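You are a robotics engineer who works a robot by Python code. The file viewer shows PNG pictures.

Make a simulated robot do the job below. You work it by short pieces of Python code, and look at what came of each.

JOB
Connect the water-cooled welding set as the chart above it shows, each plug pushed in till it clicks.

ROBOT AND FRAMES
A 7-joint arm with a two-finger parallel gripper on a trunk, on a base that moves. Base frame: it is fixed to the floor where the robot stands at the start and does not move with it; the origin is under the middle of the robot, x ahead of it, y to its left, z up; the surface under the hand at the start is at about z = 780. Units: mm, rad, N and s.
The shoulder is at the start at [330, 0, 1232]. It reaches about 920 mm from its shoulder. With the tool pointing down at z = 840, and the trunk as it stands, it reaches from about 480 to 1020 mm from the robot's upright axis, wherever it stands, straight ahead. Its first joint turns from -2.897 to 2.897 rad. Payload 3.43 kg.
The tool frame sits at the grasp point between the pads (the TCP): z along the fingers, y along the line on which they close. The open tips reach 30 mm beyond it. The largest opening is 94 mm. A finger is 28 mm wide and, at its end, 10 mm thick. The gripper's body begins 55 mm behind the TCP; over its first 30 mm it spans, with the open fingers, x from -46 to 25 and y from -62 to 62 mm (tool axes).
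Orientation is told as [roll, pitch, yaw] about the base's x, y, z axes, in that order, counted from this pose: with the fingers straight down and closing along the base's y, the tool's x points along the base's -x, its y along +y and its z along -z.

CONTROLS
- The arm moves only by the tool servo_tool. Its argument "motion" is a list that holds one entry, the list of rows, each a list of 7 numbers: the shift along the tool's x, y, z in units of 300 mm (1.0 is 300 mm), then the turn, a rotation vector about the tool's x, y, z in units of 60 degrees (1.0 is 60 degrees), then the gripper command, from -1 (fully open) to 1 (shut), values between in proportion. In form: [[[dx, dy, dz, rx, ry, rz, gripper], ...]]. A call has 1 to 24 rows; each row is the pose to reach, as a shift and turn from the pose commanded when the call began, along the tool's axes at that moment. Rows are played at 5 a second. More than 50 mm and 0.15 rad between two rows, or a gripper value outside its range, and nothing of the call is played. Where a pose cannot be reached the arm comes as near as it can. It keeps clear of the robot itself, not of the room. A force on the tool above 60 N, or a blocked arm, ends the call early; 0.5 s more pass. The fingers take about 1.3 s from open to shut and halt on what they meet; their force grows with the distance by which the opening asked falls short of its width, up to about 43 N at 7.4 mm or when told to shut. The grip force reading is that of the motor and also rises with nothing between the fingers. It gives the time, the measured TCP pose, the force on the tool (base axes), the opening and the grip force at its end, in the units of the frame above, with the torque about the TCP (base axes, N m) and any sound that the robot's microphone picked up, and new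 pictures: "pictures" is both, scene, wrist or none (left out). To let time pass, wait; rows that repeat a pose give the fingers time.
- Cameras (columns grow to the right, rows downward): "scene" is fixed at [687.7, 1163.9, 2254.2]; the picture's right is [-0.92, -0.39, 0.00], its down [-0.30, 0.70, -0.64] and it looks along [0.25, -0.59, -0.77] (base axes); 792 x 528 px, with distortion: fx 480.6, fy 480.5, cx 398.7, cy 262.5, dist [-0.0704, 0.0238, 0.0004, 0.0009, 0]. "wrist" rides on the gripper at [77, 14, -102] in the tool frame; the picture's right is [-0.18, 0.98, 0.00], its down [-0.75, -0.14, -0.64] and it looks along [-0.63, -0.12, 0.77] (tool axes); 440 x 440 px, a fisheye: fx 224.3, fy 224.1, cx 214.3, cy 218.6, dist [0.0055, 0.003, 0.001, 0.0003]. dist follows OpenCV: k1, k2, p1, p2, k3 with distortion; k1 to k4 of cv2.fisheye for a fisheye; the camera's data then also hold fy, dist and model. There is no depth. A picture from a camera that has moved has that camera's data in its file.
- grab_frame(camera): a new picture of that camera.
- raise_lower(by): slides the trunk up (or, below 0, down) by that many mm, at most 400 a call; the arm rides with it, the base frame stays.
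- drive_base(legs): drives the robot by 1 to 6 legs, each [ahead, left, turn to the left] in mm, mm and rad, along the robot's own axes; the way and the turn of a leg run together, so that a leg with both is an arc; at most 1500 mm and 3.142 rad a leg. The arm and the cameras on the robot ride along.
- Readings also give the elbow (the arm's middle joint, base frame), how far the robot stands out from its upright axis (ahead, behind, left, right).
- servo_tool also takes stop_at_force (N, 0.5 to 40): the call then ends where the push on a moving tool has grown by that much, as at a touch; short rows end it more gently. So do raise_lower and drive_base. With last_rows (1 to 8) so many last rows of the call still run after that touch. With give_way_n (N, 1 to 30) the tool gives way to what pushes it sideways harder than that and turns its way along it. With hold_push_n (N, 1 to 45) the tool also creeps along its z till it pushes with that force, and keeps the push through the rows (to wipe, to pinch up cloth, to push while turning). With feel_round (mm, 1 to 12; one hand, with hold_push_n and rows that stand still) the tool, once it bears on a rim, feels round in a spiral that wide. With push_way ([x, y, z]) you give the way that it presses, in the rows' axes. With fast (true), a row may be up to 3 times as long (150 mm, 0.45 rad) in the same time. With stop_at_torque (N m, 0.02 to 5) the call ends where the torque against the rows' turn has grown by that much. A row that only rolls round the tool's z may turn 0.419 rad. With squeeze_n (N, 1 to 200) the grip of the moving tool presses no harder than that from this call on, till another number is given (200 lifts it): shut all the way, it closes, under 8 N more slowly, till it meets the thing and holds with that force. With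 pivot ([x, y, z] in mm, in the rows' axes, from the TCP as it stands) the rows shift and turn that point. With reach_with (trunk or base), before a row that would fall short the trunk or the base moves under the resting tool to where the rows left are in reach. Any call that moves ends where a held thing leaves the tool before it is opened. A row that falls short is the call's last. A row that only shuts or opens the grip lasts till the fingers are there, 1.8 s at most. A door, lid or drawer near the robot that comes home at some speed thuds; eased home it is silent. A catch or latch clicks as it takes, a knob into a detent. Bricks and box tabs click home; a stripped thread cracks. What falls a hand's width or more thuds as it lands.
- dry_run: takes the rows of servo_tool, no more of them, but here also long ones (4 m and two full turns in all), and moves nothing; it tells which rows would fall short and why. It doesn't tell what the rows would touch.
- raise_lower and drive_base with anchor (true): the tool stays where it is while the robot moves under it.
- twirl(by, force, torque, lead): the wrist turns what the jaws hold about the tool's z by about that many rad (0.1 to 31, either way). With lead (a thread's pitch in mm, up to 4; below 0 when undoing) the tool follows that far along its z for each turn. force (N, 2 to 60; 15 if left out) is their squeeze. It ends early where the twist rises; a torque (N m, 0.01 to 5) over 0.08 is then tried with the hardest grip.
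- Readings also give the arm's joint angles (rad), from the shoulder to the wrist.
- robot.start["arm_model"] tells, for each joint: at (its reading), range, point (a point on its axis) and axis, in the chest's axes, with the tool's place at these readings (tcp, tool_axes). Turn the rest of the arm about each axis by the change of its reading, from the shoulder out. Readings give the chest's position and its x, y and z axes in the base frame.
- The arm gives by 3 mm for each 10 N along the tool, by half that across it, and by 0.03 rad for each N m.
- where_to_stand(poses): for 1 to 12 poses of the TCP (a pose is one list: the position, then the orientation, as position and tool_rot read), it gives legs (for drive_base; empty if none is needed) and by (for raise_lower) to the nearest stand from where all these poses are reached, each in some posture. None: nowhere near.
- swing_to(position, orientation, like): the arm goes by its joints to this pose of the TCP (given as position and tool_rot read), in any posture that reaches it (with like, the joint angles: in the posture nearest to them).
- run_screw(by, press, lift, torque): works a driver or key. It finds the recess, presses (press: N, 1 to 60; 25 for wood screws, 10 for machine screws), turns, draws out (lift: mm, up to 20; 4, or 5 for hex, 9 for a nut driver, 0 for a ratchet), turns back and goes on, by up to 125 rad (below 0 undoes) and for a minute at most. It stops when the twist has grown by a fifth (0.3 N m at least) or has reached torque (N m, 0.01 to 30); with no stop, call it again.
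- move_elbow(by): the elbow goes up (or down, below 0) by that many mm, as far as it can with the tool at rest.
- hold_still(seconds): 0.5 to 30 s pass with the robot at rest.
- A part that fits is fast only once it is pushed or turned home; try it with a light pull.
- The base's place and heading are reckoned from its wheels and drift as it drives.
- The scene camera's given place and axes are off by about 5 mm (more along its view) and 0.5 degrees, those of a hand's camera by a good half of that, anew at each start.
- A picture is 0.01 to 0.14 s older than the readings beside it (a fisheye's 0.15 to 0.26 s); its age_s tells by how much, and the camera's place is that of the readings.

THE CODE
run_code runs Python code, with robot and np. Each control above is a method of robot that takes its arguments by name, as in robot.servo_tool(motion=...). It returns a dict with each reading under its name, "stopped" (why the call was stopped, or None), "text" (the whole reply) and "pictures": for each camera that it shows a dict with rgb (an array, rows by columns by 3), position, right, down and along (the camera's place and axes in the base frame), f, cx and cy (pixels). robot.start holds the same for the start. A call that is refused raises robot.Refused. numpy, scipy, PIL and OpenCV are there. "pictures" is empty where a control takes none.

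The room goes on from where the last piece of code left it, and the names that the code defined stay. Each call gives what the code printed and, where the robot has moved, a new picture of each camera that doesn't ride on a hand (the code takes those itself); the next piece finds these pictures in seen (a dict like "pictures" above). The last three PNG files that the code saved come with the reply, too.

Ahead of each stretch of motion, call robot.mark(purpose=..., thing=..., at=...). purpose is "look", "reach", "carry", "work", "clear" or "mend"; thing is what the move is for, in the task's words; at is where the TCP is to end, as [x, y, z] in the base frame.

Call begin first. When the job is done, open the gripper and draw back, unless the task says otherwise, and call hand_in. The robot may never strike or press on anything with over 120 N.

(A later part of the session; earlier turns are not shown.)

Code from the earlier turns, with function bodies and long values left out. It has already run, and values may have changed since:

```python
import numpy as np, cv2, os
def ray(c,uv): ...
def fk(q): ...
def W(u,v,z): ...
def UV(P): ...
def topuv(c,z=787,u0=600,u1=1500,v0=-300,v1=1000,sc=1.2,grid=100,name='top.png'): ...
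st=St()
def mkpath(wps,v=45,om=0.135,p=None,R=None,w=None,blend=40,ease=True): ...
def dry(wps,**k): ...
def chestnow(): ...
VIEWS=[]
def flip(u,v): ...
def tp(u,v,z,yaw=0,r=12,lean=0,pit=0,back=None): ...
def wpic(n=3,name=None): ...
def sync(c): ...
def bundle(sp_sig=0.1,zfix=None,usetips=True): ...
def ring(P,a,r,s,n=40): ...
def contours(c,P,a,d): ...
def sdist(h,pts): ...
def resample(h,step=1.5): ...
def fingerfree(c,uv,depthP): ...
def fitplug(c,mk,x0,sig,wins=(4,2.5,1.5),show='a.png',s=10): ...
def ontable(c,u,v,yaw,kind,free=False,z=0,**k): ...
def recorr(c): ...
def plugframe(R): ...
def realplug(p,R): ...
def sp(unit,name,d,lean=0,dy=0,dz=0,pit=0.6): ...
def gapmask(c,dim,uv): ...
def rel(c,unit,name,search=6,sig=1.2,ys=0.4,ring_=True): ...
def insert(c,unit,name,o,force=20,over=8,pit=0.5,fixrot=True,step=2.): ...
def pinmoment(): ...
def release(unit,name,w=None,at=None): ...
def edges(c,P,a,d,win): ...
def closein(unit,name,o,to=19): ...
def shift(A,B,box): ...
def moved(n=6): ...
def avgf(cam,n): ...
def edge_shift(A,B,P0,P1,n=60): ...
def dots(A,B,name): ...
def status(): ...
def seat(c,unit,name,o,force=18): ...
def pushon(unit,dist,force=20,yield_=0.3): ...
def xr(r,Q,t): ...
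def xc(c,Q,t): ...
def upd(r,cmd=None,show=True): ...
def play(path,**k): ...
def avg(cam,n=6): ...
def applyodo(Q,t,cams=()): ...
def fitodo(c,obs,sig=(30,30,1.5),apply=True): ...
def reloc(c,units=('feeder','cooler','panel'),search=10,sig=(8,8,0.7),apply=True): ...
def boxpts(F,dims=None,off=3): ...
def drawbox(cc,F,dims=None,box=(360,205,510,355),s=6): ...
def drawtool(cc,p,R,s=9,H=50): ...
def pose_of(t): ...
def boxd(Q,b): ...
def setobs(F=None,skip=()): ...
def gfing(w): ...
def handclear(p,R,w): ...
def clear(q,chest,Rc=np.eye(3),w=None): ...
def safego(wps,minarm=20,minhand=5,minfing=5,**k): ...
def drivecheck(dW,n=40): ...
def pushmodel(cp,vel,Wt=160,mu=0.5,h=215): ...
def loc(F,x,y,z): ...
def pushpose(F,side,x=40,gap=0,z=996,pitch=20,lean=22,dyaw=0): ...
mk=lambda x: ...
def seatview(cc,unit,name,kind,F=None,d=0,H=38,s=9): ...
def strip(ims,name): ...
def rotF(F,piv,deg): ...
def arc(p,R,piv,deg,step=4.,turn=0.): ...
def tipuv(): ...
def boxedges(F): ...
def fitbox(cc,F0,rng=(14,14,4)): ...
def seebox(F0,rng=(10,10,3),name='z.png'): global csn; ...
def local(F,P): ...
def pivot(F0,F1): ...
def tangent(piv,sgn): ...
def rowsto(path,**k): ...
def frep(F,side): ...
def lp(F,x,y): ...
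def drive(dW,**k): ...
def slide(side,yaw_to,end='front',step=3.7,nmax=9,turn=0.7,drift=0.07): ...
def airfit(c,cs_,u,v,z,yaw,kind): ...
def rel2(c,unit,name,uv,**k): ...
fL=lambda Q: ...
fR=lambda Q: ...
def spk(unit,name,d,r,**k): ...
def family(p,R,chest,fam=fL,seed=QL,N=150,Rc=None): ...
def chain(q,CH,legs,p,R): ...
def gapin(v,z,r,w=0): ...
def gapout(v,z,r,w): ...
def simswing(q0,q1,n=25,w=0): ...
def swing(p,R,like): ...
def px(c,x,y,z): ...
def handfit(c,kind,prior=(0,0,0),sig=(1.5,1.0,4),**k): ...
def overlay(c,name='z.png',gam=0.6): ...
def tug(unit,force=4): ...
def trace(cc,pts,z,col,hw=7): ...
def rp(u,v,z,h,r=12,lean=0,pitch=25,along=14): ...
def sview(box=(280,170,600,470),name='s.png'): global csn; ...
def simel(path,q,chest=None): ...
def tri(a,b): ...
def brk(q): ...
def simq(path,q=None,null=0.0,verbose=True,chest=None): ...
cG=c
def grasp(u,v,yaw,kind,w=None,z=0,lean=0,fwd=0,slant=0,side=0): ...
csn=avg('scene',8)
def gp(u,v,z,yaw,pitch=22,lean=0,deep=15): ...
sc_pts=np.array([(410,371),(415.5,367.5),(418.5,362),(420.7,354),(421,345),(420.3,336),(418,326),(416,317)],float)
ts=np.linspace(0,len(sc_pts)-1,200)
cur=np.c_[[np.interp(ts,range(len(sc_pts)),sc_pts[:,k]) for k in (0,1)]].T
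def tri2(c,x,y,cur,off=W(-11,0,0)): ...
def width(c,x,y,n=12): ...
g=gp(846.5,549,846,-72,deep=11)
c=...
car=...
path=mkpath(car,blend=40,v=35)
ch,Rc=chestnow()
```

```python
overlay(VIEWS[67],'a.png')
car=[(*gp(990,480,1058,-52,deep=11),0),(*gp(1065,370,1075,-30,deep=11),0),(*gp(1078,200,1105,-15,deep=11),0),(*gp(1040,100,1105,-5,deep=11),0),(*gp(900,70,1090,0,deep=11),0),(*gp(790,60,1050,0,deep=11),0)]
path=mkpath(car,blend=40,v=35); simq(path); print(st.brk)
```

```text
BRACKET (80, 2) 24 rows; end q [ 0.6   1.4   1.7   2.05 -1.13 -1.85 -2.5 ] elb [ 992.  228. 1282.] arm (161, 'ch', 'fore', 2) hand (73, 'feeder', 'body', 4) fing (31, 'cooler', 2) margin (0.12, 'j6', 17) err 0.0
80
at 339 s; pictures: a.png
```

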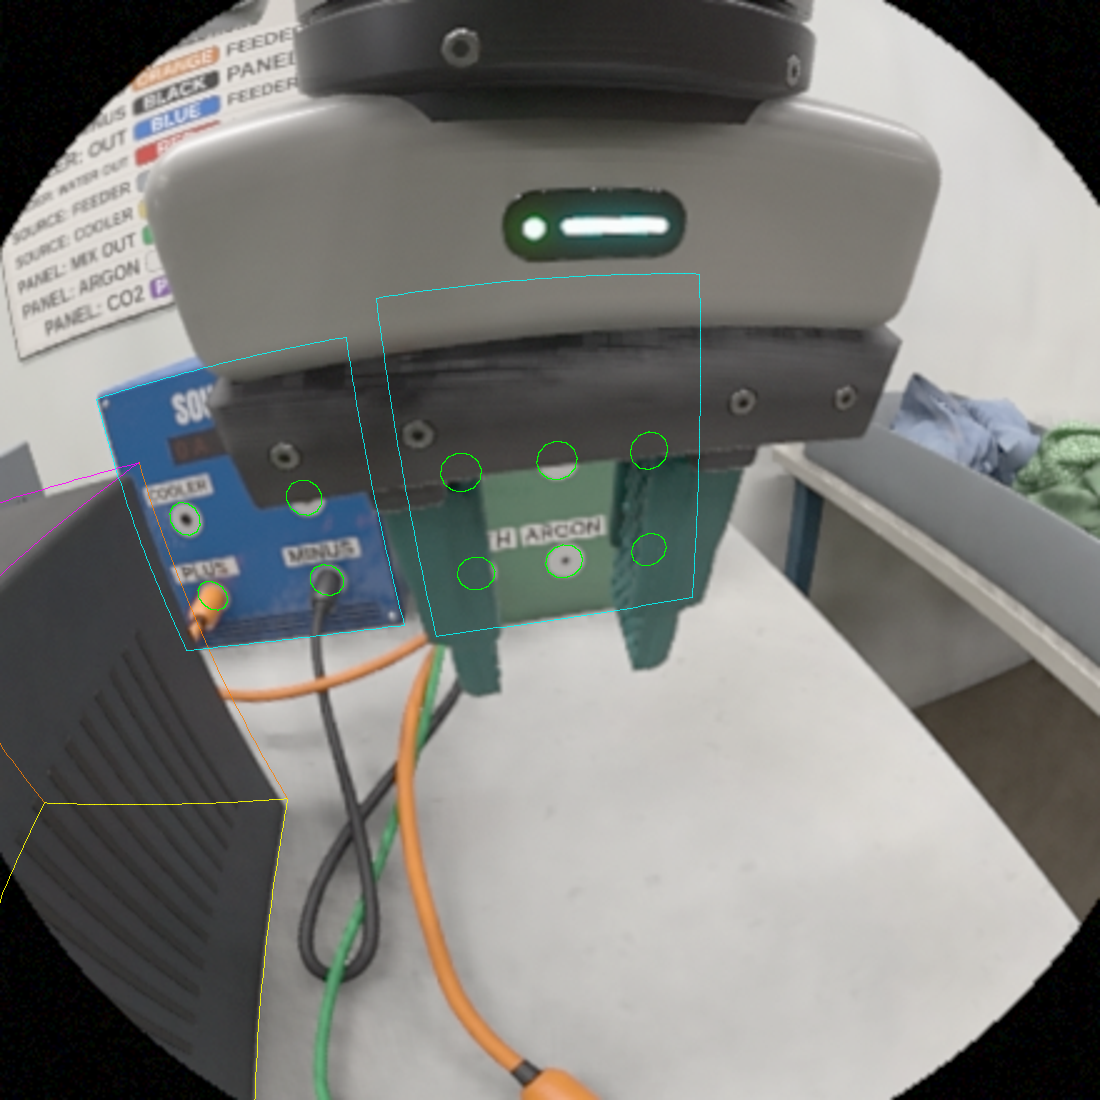

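```python
car=[(*gp(990,480,1056,-52,deep=11),0),(*gp(1065,370,1073,-30,deep=11),0),(*gp(1078,200,1108,-15,deep=11),0),(*gp(1030,70,1108,-5,deep=11),0),(*gp(900,-30,1080,5,deep=11),0),(*gp(812,-85,1015,10,deep=11),0)]
laydown=[(*gp(815,-85,975,10,deep=11),0),(*gp(860,-60,925,12,deep=11),0),(*gp(900,-42,865,15,deep=11),0),(*gp(925,-30,812,15,deep=11),0)]
path=mkpath(car+laydown,blend=40,v=35); simq(path); r=dry(car+laydown,blend=40)
if 'short' not in r['text']:
    robot.mark(purpose='carry',thing='free end of the grey lead, to the bench right of the feeder',at=[float(x) for x in laydown[-1][0]])
    r=safego(car,blend=40,v=32)
    c=wpic(3,'w.png'); sview()
```

```text
BRACKET (80, 2) 33 rows; end q [ 0.68  1.09  1.82  1.14 -0.87 -1.38 -2.18] elb [ 942.  223. 1173.] arm (62, 'feeder', 'elb', 32) hand (72, 'feeder', 'body', 4) fing (30, 'cooler', 2) margin (0.14, 'j6', 18) err 0.0
every row is in reach
BRACKET (80, 3) 28 rows; end q [ 0.85  1.36  1.63  1.43 -1.08 -1.75 -2.31] elb [ 932.  159. 1269.] arm (160, 'ch', 'fore', 2) hand (71, 'feeder', 'body', 5) fing (30, 'cooler', 2) margin (0.13, 'j6', 20) err 0.0
t342.5 S [1102.   193.8 1092.9] F [-0.8  0.7 -0.8] M [0.01 0.   0.01] w 7.7 43.5 q [-0.32  1.35  1.47  2.07 -1.05 -1.66 -1.27] elb [1025.  548. 1276.] sh [ 683.  423. 1350.] clr (174, 'upper', 'ch') |  ['stops so far: 2, the hardest at 68 N']
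t345.8 S [841.1 -77.3 999.2] F [ 0.2 -0.1  0. ] M [-0.01  0.04  0.01] w 7.7 43.0 q [ 0.84  1.36  1.64  1.44 -1.1  -1.74 -2.31] elb [ 937.  162. 1270.] sh [ 683.  423. 1350.] clr (176, 'upper', 'fh') |  ['stops so far: 2, the hardest at 68 N']
at 347 s; pictures: scene, w.png, s.png
```

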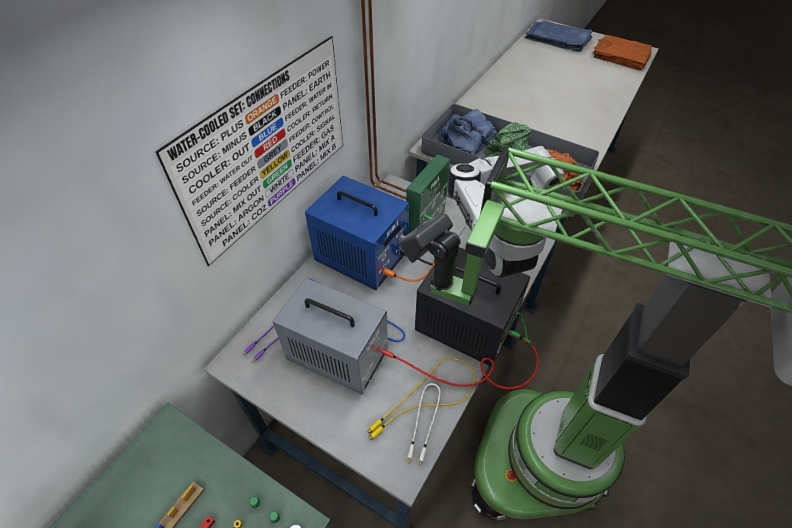

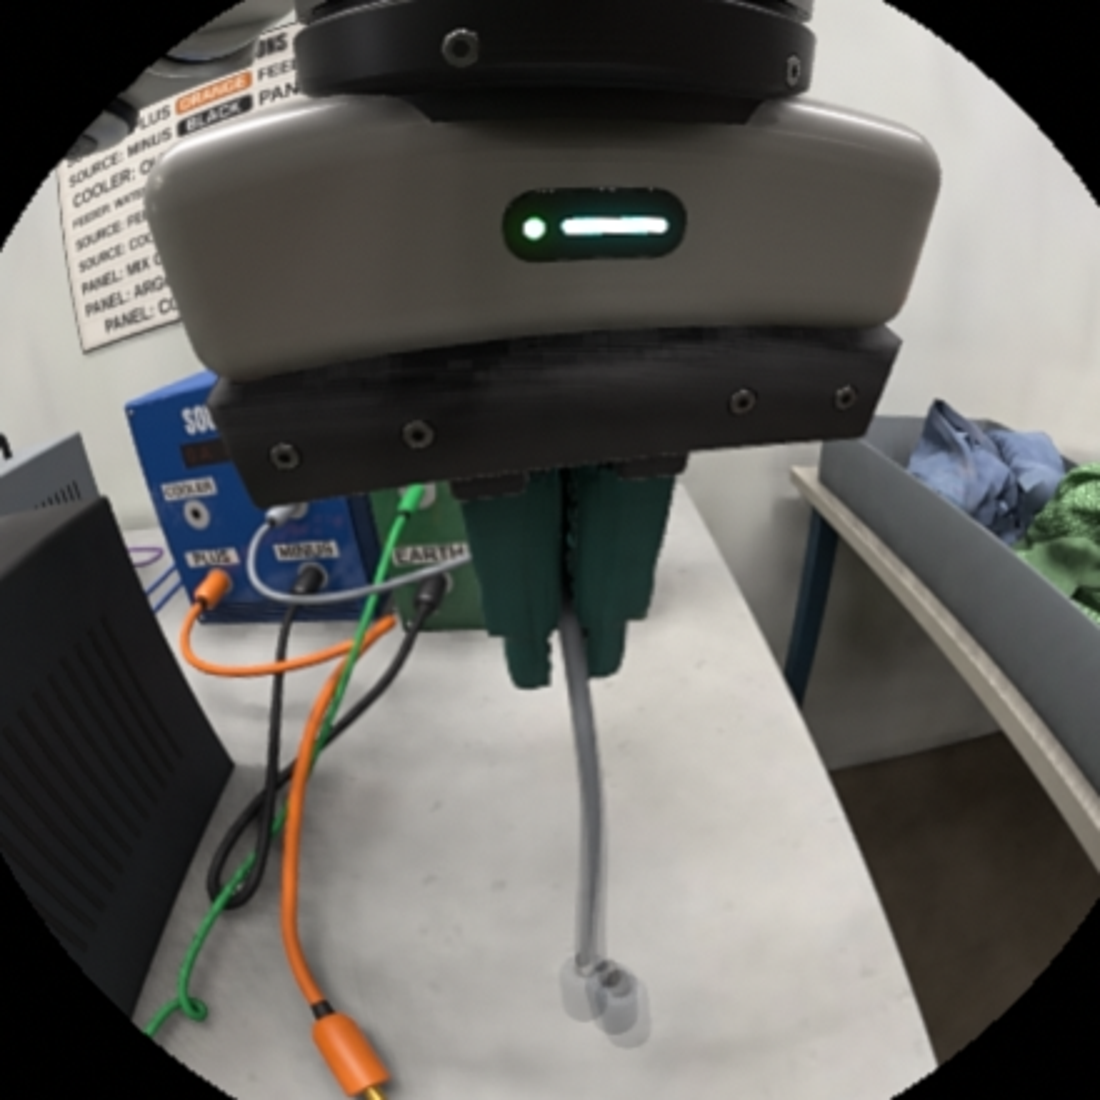

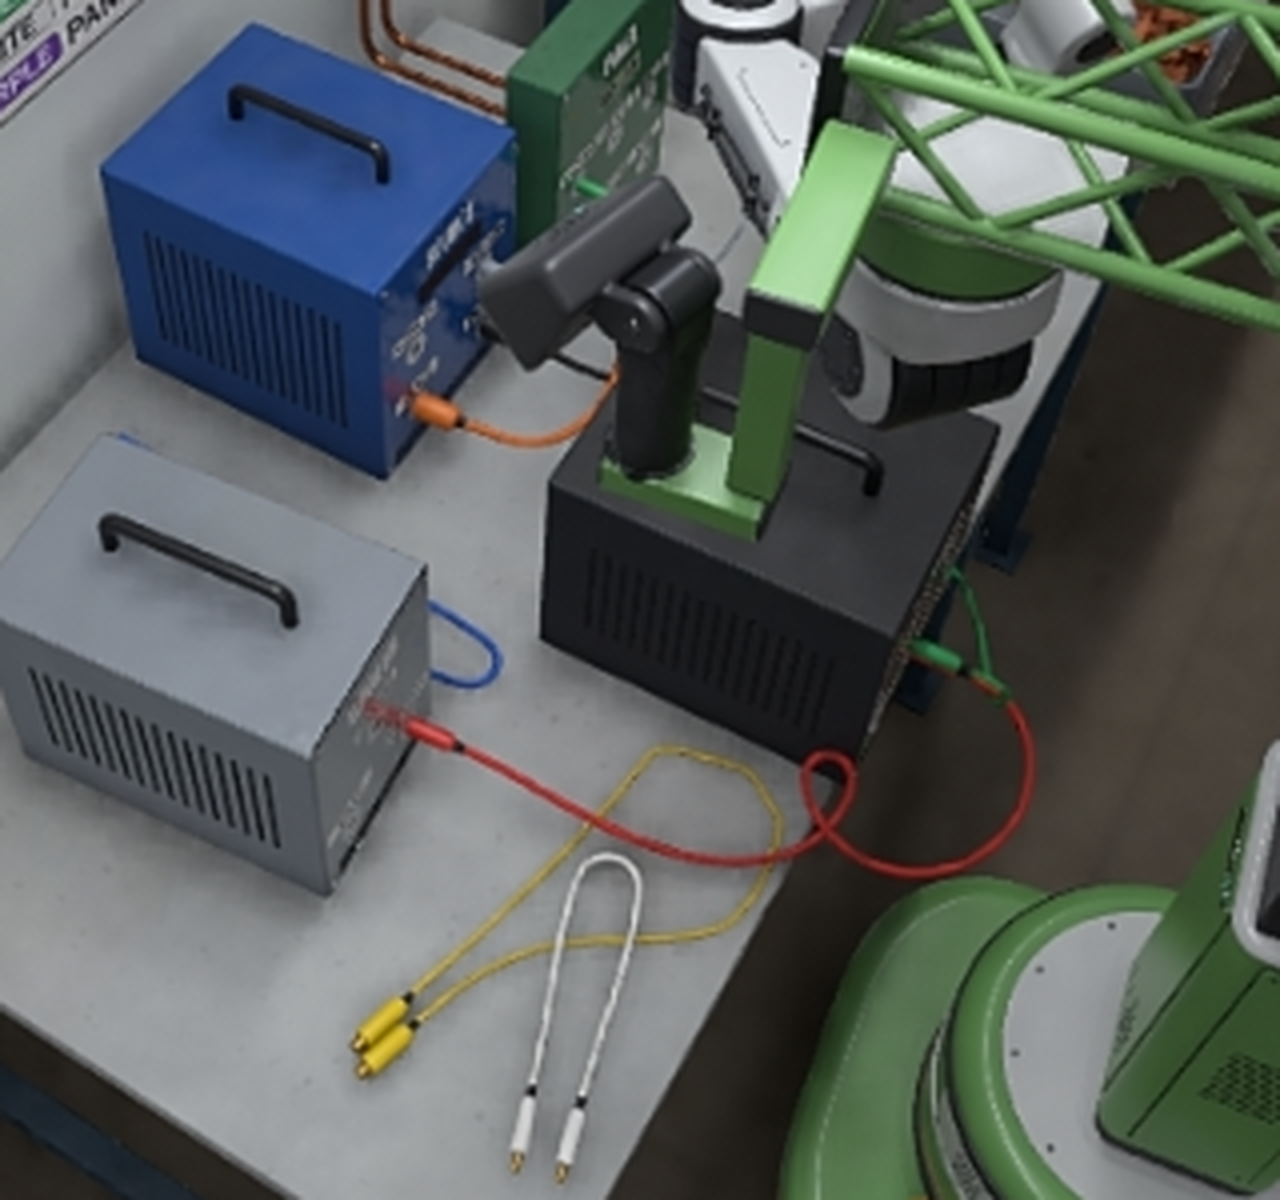

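```python
laydown=[(*gp(815,-85,972,10,deep=11),0),(*gp(858,-60,922,12,deep=11),0),(*gp(895,-42,862,15,deep=11),0),(*gp(915,-32,806,15,deep=11),0)]
r=safego(laydown,blend=20,v=22)
c=wpic(2,'a.png')
robot.mark(purpose='clear',thing='grey lead laid on the bench',at=[float(x) for x in gp(900,-20,950,10)[0]])
play([(st.p,st.R,26)]); st.held=0
c=wpic(3,'w.png')
```

```text
13 rows; end q [ 0.71  1.09  1.83  1.13 -0.88 -1.37 -2.2 ] elb [ 937.  217. 1170.] arm (62, 'feeder', 'elb', 12) hand (158, 'pEARTH', 'body', 12) fing (156, 'pEARTH', 12) margin (0.28, 'j6', 0) err 0.0
t352.1 S [943.2 -23.9 791.5] F [-0.6 -0.4 -0.4] M [0. 0. 0.] w 7.7 43.1 q [ 0.7   1.09  1.82  1.13 -0.87 -1.38 -2.19] elb [ 940.  223. 1168.] sh [ 683.  423. 1349.] clr (59, 'elb', 'feeder') |  ['stops so far: 2, the hardest at 68 N']
t352.8 S [943.4 -24.1 791.3] F [-0.2 -0.4 -0.8] M [ 0.03 -0.01 -0.03] w 25.7 0.0 q [ 0.7   1.1   1.83  1.13 -0.89 -1.36 -2.2 ] elb [ 938.  221. 1170.] sh [ 683.  423. 1349.] clr (62, 'elb', 'feeder') |  ['mean force: [-0.4, -0.14, -0.26]', 'stops so far: 2, the hardest at 68 N']
at 353 s; pictures: scene, a.png, w.png
```

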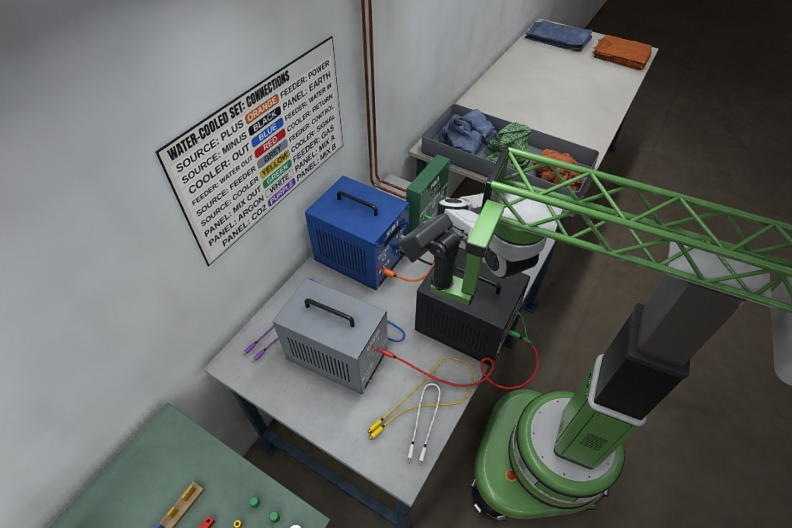

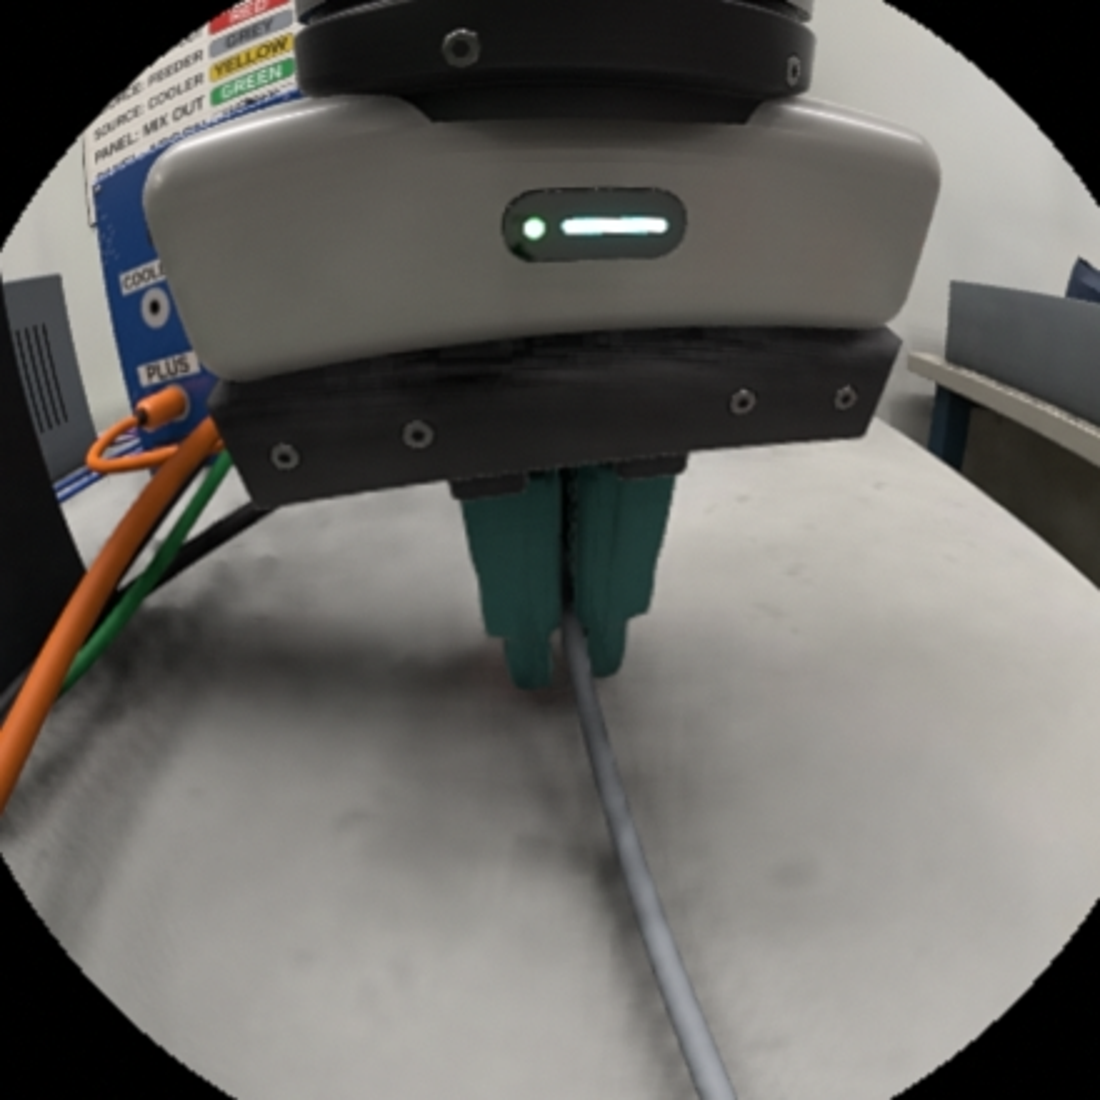

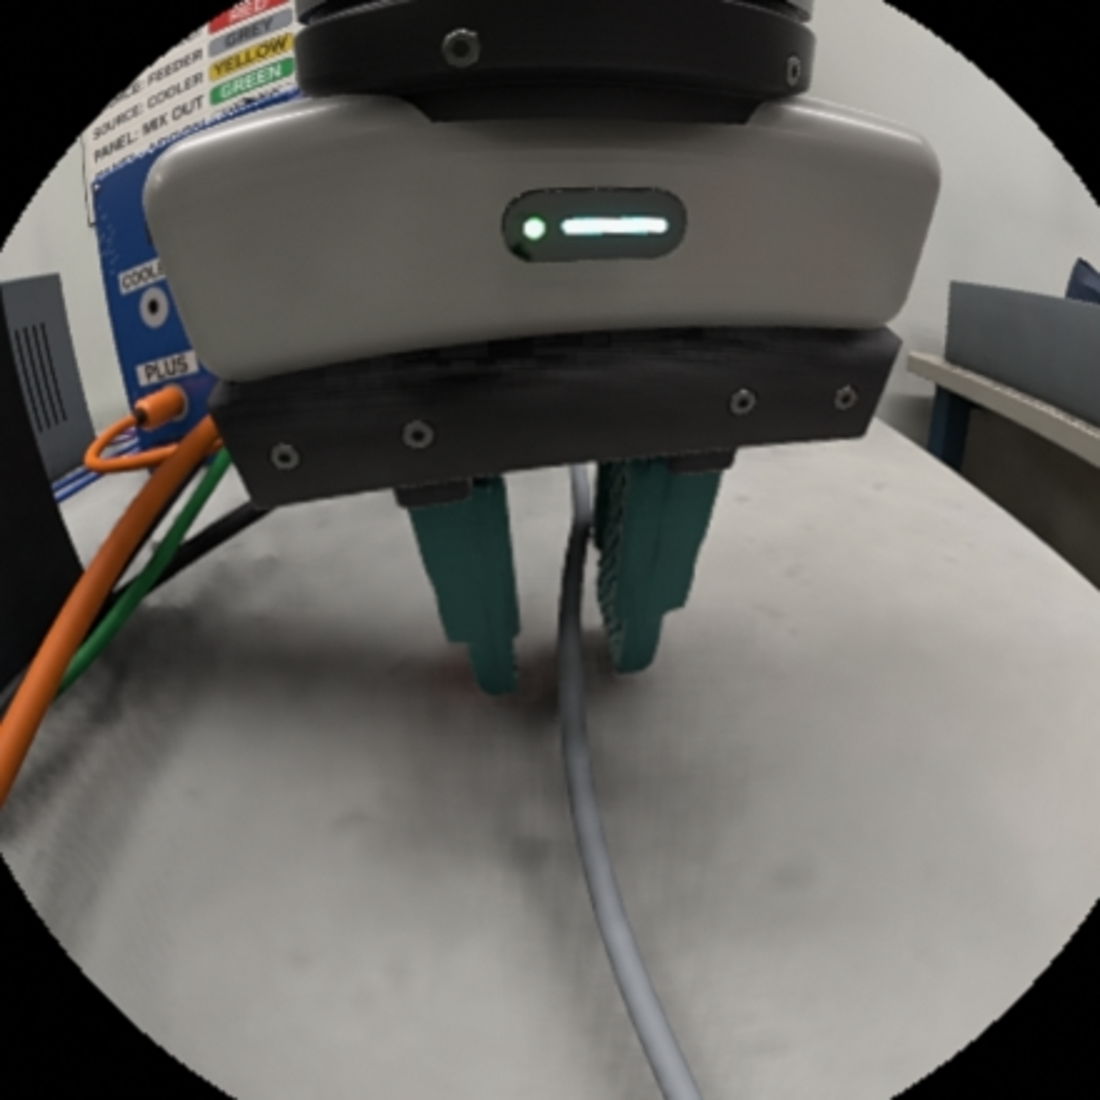

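```python
csn=avg('scene',8); topuv(csn,z=789,u0=640,u1=980,v0=600,v1=940,sc=4,grid=20)
hovY=tp(838,790,850,76,9)
up=[(*tp(925,-28,880,12,9),26),(*tp(900,-10,1000,8,9),26)]
toY=[(*tp(1040,130,1060,5,9),28),(*tp(1095,350,1055,10,9),28),(*tp(1030,560,1085,35,9),28),(*tp(880,740,1040,65,9),28),(*tp(835,775,930,75,9),28),(*hovY,28)]
path=mkpath(up+toY,blend=35); simq(path); print(st.brk); r=dry(up+toY,blend=35)
```

```text
BRACKET (7, 19) 30 rows; end q [-1.86  1.41  2.25  2.01 -0.64 -1.08 -1.74] elb [ 559.  764. 1267.] arm (76, 'feeder', 'elb', 0) hand (63, 'cooler', 'body', 27) fing (48, 'cooler', 21) margin (0.13, 'j4', 21) err 0.0
7
every row is in reach
at 353 s; pictures: scene, top.png
```

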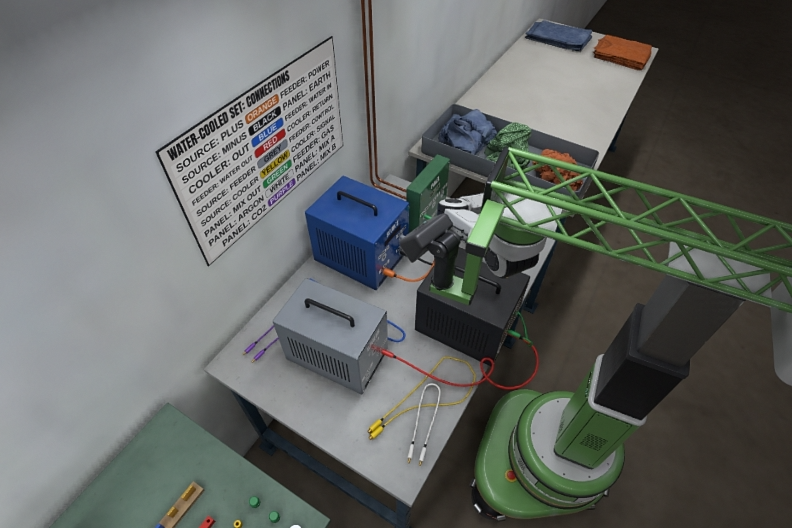

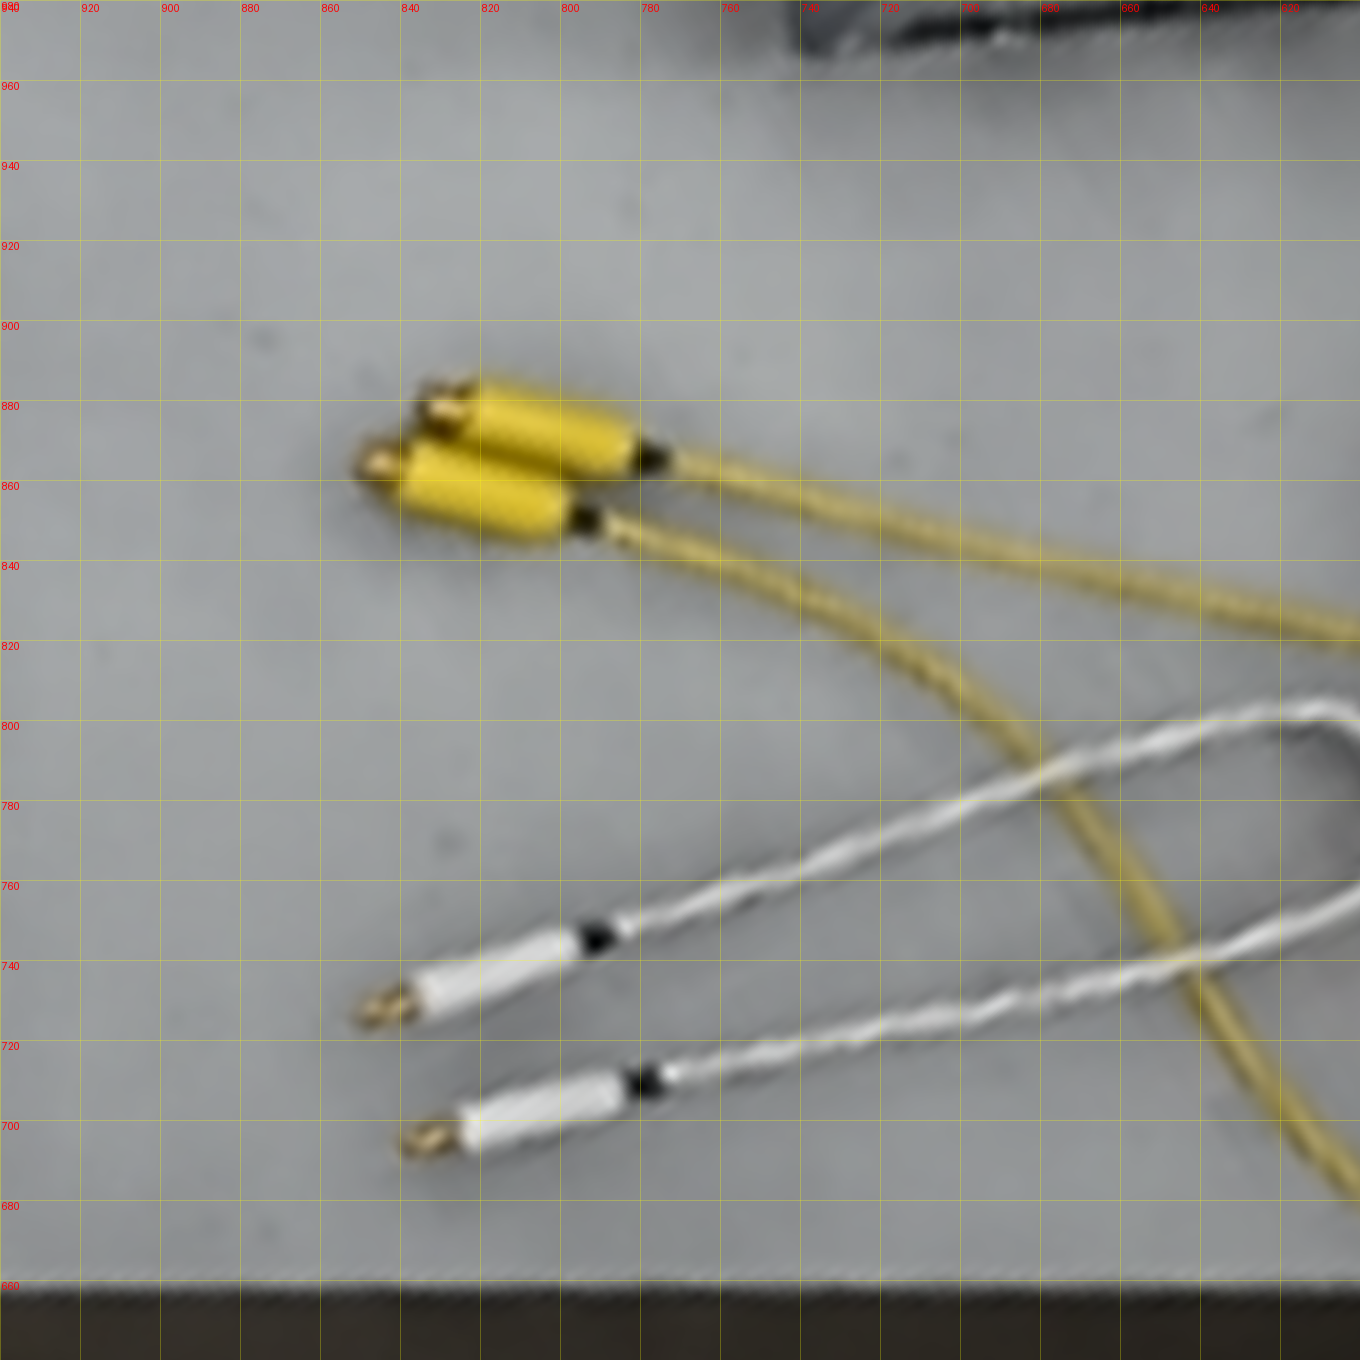

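```python
up=[(*tp(925,-28,880,12,9,pit=-5),26),(*tp(905,-20,975,8,9,pit=-15),26)]
for pit,zz in((-15,1050),(-22,1050),(-22,1010),(-30,1010)):
    toY=[(*tp(1000,110,zz,0,9,pit=pit),28),(*tp(1050,330,zz,-15,9,pit=pit),28),(*tp(985,490,zz+15,-10,9,pit=pit),28),(*tp(880,640,1030,20,9,pit=pit),28),(*tp(850,760,960,62,9,pit=-10),28),(*hovY,28)]
    path=mkpath(up+toY,blend=35); print(pit,zz); q=simq(path); simel(path,np.array(st.r['joint angles']))
```

```text
-15 1050
BRACKET (47, 18) 31 rows; end q [-2.03  1.24  2.13  2.02 -0.6  -1.2  -1.5 ] elb [ 515.  726. 1212.] arm (74, 'feeder', 'elb', 0) hand (55, 'cooler', 'body', 28) fing (39, 'feeder', 10) margin (0.13, 'j4', 19) err 0.0
[(0.67, 1.13, -166.0), (0.63, 1.19, -146.0), (0.58, 1.24, -126.0), (0.52, 1.28, -109.0), (0.46, 1.32, -96.0), (0.36, 1.35, -82.0), (0.25, 1.39, -69.0), (0.14, 1.42, -56.0), (0.03, 1.45, -45.0), (-0.1, 1.47, -40.0), (-0.23, 1.48, -36.0), (-0.37, 1.5, -31.0), (-0.51, 1.51, -26.0), (-0.65, 1.53, -20.0), (-0.78, 1.55, -13.0), (-0.93, 1.57, -6.0), (-1.08, 1.59, 2.0), (-1.24, 1.61, 9.0), (-1.39, 1.62, 11.0), (-1.55, 1.63, 12.0), (-1.7, 1.64, 15.0), (-1.83, 1.65, 16.0), (-1.9, 1.63, 10.0), (-1.93, 1.6, 0.0), (-1.95, 1.58, -11.0), (-1.98, 1.55, -23.0), (-2.0, 1.51, -35.0), (-2.01, 1.46, -55.0), (-2.02, 1.38, -86.0), (-2.02, 1.29, -121.0), (-2.03, 1.24, -137.0)]
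-22 1050
BRACKET (64, 18) 31 rows; end q [-2.1   1.17  2.08  2.03 -0.58 -1.25 -1.41] elb [ 503.  706. 1188.] arm (74, 'feeder', 'elb', 0) hand (55, 'cooler', 'body', 28) fing (42, 'feeder', 10) margin (0.21, 'j4', 19) err 0.0
[(0.67, 1.13, -166.0), (0.63, 1.19, -145.0), (0.58, 1.24, -126.0), (0.52, 1.28, -109.0), (0.45, 1.32, -95.0), (0.34, 1.35, -85.0), (0.23, 1.37, -75.0), (0.11, 1.4, -65.0), (0.0, 1.42, -58.0), (-0.12, 1.43, -54.0), (-0.25, 1.44, -51.0), (-0.38, 1.45, -48.0), (-0.5, 1.46, -44.0), (-0.63, 1.47, -39.0), (-0.76, 1.49, -34.0), (-0.91, 1.5, -29.0), (-1.05, 1.52, -22.0), (-1.21, 1.54, -17.0), (-1.36, 1.54, -17.0), (-1.52, 1.54, -18.0), (-1.68, 1.54, -18.0), (-1.8, 1.54, -19.0), (-1.88, 1.53, -25.0), (-1.92, 1.51, -34.0), (-1.97, 1.48, -44.0), (-2.0, 1.45, -55.0), (-2.03, 1.42, -67.0), (-2.06, 1.37, -85.0), (-2.07, 1.3, -114.0), (-2.09, 1.21, -146.0), (-2.1, 1.17, -161.0)]
-22 1010
BRACKET (51, 19) 31 rows; end q [-2.02  1.26  2.14  2.02 -0.61 -1.19 -1.52] elb [ 518.  729. 1216.] arm (74, 'feeder', 'elb', 0) hand (55, 'cooler', 'body', 28) fing (15, 'feeder', 17) margin (0.22, 'j4', 19) err 0.0
[(0.67, 1.13, -166.0), (0.63, 1.19, -146.0), (0.58, 1.24, -126.0), (0.53, 1.28, -109.0), (0.45, 1.31, -98.0), (0.34, 1.33, -90.0), (0.22, 1.35, -85.0), (0.1, 1.36, -79.0), (-0.02, 1.38, -75.0), (-0.14, 1.39, -71.0), (-0.27, 1.41, -66.0), (-0.39, 1.42, -60.0), (-0.51, 1.44, -53.0), (-0.64, 1.47, -45.0), (-0.77, 1.49, -38.0), (-0.9, 1.51, -30.0), (-1.04, 1.54, -20.0), (-1.19, 1.57, -9.0), (-1.34, 1.59, -2.0), (-1.5, 1.62, 5.0), (-1.65, 1.64, 14.0), (-1.77, 1.65, 19.0), (-1.84, 1.64, 14.0), (-1.88, 1.62, 4.0), (-1.92, 1.59, -5.0), (-1.95, 1.56, -16.0), (-1.98, 1.53, -29.0), (-2.0, 1.48, -49.0), (-2.0, 1.4, -81.0), (-2.01, 1.3, -116.0), (-2.02, 1.26, -132.0)]
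-30 1010
BRACKET (68, 19) 31 rows; end q [-2.08  1.19  2.1   2.02 -0.59 -1.24 -1.43] elb [ 505.  711. 1194.] arm (74, 'feeder', 'elb', 0) hand (55, 'cooler', 'body', 28) fing (18, 'feeder', 16) margin (0.31, 'j4', 19) err 0.0
[(0.67, 1.13, -166.0), (0.62, 1.19, -145.0), (0.58, 1.24, -126.0), (0.52, 1.29, -109.0), (0.45, 1.31, -97.0), (0.32, 1.32, -94.0), (0.19, 1.33, -92.0), (0.07, 1.33, -91.0), (-0.04, 1.33, -89.0), (-0.16, 1.34, -86.0), (-0.28, 1.36, -82.0), (-0.4, 1.37, -77.0), (-0.51, 1.39, -71.0), (-0.62, 1.41, -65.0), (-0.75, 1.43, -59.0), (-0.89, 1.45, -52.0), (-1.03, 1.47, -44.0), (-1.17, 1.49, -36.0), (-1.33, 1.51, -30.0), (-1.48, 1.53, -24.0), (-1.64, 1.55, -17.0), (-1.75, 1.56, -15.0), (-1.82, 1.54, -20.0), (-1.87, 1.52, -28.0), (-1.92, 1.5, -37.0), (-1.97, 1.47, -47.0), (-2.01, 1.44, -59.0), (-2.05, 1.39, -78.0), (-2.06, 1.32, -107.0), (-2.07, 1.23, -140.0), (-2.08, 1.19, -155.0)]
at 353 s; pictures: none, as the robot has not moved
```

```python
up=[(*tp(925,-28,880,12,9,pit=-5),26),(*tp(900,-15,985,8,9,pit=-20),26)]
r=safego(up,blend=25)
c=wpic(3,'w.png'); cR=c
toY=[(*tp(1000,110,1050,0,9,pit=-22),28),(*tp(1050,330,1050,-15,9,pit=-22),28),(*tp(985,490,1062,-10,9,pit=-22),28),(*tp(880,640,1030,20,9,pit=-22),28),(*tp(850,760,960,62,9,pit=-10),28),(*hovY,28)]
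path=mkpath(toY,blend=35); ch,Rc=chestnow()
for qq in family(st.p,st.R,ch,N=300): 
    if 0.9<qq[1]<1.4: print(qq.round(2),UV(Rc@fk(qq)[2][3]+ch).round()); simq(path,qq); print(st.brk)
```

```text
6 rows; end q [ 0.44  1.31  1.62  1.6  -1.27 -1.55 -2.06] elb [1013.  280. 1250.] arm (73, 'feeder', 'elb', 0) hand (150, 'feeder', 'body', 4) fing (156, 'pEARTH', 0) margin (0.46, 'j6', 5) err 0.0
t354.7 S [900.9 -11.  986.9] F [-0.3 -0.1  0.3] M [-0.02 -0.    0.  ] w 25.7 0.1 q [ 0.43  1.3   1.62  1.62 -1.27 -1.55 -2.06] elb [1014.  289. 1249.] sh [ 684.  423. 1349.] clr (148, 'upper', 'fh') |  ['stops so far: 2, the hardest at 68 N']
[ 0.47  0.93  1.21  1.64 -0.89 -1.92 -1.87] [ 962.  290. 1140.]
27 rows; end q [-2.3   0.93  1.97  2.04 -0.49 -1.38 -1.1 ] elb [ 486.  634. 1114.] arm (96, 'fh', 'upper', 0) hand (55, 'cooler', 'body', 24) fing (42, 'feeder', 5) margin (0.17, 'j6', 4) err 0.0
114
[ 0.45  1.05  1.34  1.63 -1.01 -1.81 -1.94] [ 983.  289. 1171.]
BRACKET (87, 14) 27 rows; end q [-2.18  1.07  2.03  2.03 -0.54 -1.31 -1.28] elb [ 491.  677. 1156.] arm (79, 'fh', 'upper', 0) hand (55, 'cooler', 'body', 24) fing (42, 'feeder', 5) margin (0.13, 'j6', 2) err 0.0
87
[ 0.44  1.15  1.46  1.62 -1.12 -1.7  -2.  ] [ 999.  287. 1203.]
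BRACKET (102, 14) 27 rows; end q [-2.25  0.99  2.    2.04 -0.51 -1.35 -1.18] elb [ 487.  654. 1134.] arm (112, 'fh', 'upper', 0) hand (55, 'cooler', 'body', 24) fing (42, 'feeder', 5) margin (0.2, 'j4', 15) err 0.0
102
[ 0.45  1.33  1.65  1.6  -1.3  -1.52 -2.07] [1015.  278. 1258.]
BRACKET (60, 13) 27 rows; end q [-2.08  1.19  2.1   2.02 -0.59 -1.23 -1.43] elb [ 506.  711. 1195.] arm (116, 'cooler', 'wristax', 26) hand (55, 'cooler', 'body', 24) fing (42, 'feeder', 5) margin (0.21, 'j4', 15) err 0.0
60
at 355 s; pictures: scene, w.png
```

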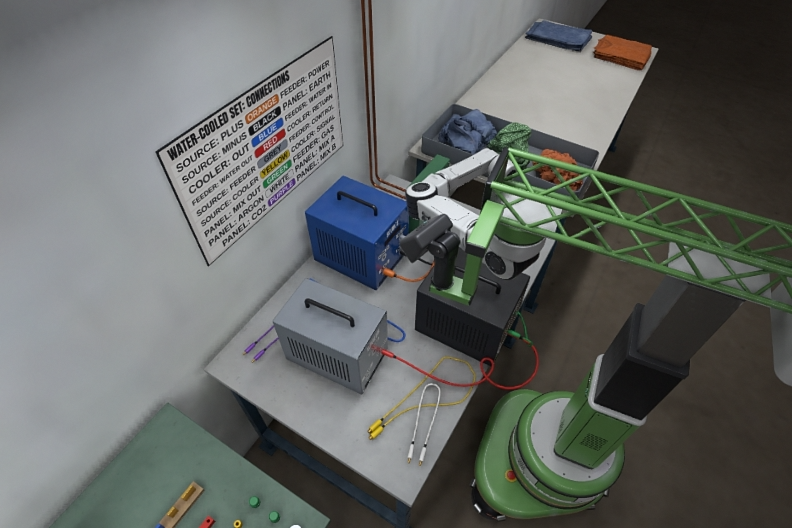

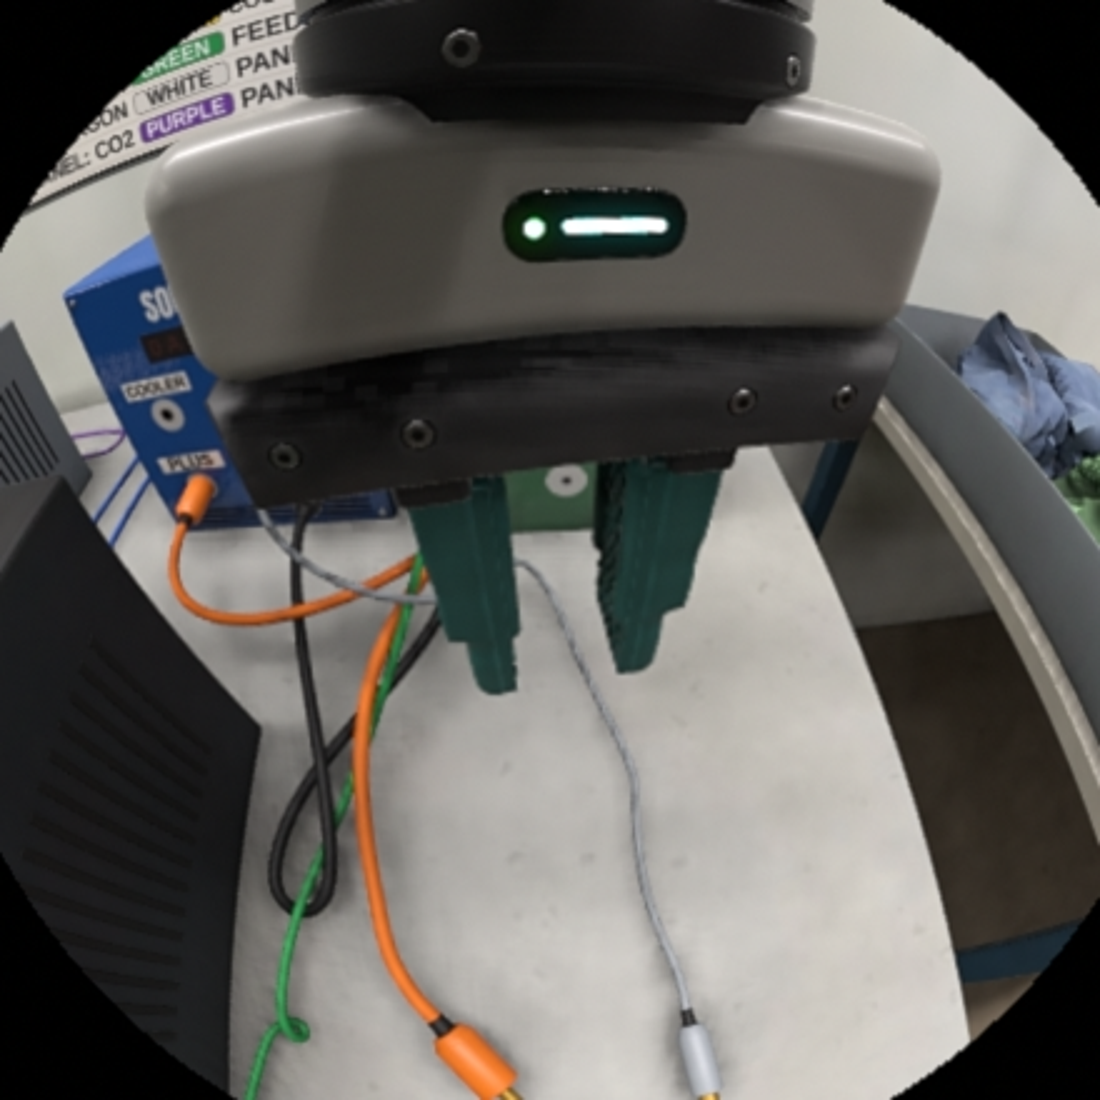

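```python
print('grey',px(c,708,1088,789),px(c,689,1020,787),'orange',px(c,497,1083,792),px(c,443,1026,790))
hovY=tp(853,790,850,75,9); toY[-1]=(*hovY,28)
robot.mark(purpose='reach',thing='yellow lead, first plug',at=[float(x) for x in tp(866,823,789,75,9)[0]])
upd(robot.move_elbow(by=-50),(st.p,st.R))
simq(mkpath(toY,blend=35)); r=dry(toY,blend=35)
if 'short' not in r['text'] and st.brk>80:
    r=safego(toY,blend=35)
    c=wpic(3,'w.png'); sview()
```

```text
grey [715.13960131 -84.74879831 789.        ] [757.72863673 -78.12797683 787.        ] orange [728.23116279  25.27941557 792.        ] [760.51774132  53.77881688 790.        ]
t355.5 S [901.4 -11.7 986.3] F [ 0.6  0.5 -0.2] M [-0.01 -0.01  0.02] w 25.7 0.0 q [ 0.43  1.14  1.44  1.63 -1.11 -1.72 -1.99] elb [ 998.  294. 1197.] sh [ 684.  423. 1349.] clr (101, 'upper', 'fh') |  ['stops so far: 2, the hardest at 68 N']
BRACKET (106, 14) 27 rows; end q [-2.22  0.96  1.97  2.02 -0.51 -1.37 -1.16] elb [ 498.  655. 1125.] arm (105, 'cooler', 'wristax', 26) hand (50, 'cooler', 'body', 24) fing (42, 'feeder', 5) margin (0.2, 'j4', 15) err 0.0
every row is in reach
BRACKET (106, 14) 27 rows; end q [-2.22  0.96  1.97  2.02 -0.51 -1.37 -1.16] elb [ 498.  655. 1125.] arm (105, 'cooler', 'wristax', 26) hand (50, 'cooler', 'body', 24) fing (42, 'feeder', 5) margin (0.2, 'j4', 15) err 0.0
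t358.8 S [ 982.1  497.4 1059.8] F [ 0.4  0.1 -0.8] M [0.01 0.02 0.01] w 27.8 0.1 q [-1.26  1.41  1.64  2.31 -1.41 -1.63 -0.76] elb [ 782.  777. 1285.] sh [ 684.  422. 1348.] clr (205, 'fore', 'ch') |  ['stops so far: 2, the hardest at 68 N']
t361.7 S [854.1 790.6 850.6] F [-0.9  0.4 -0.7] M [0.01 0.   0.03] w 27.8 0.0 q [-2.13  1.07  2.01  2.02 -0.56 -1.32 -1.28] elb [ 506.  686. 1155.] sh [ 683.  423. 1350.] clr (105, 'wristax', 'cooler') |  ['stops so far: 2, the hardest at 68 N']
at 362 s; pictures: scene, w.png, s.png
```

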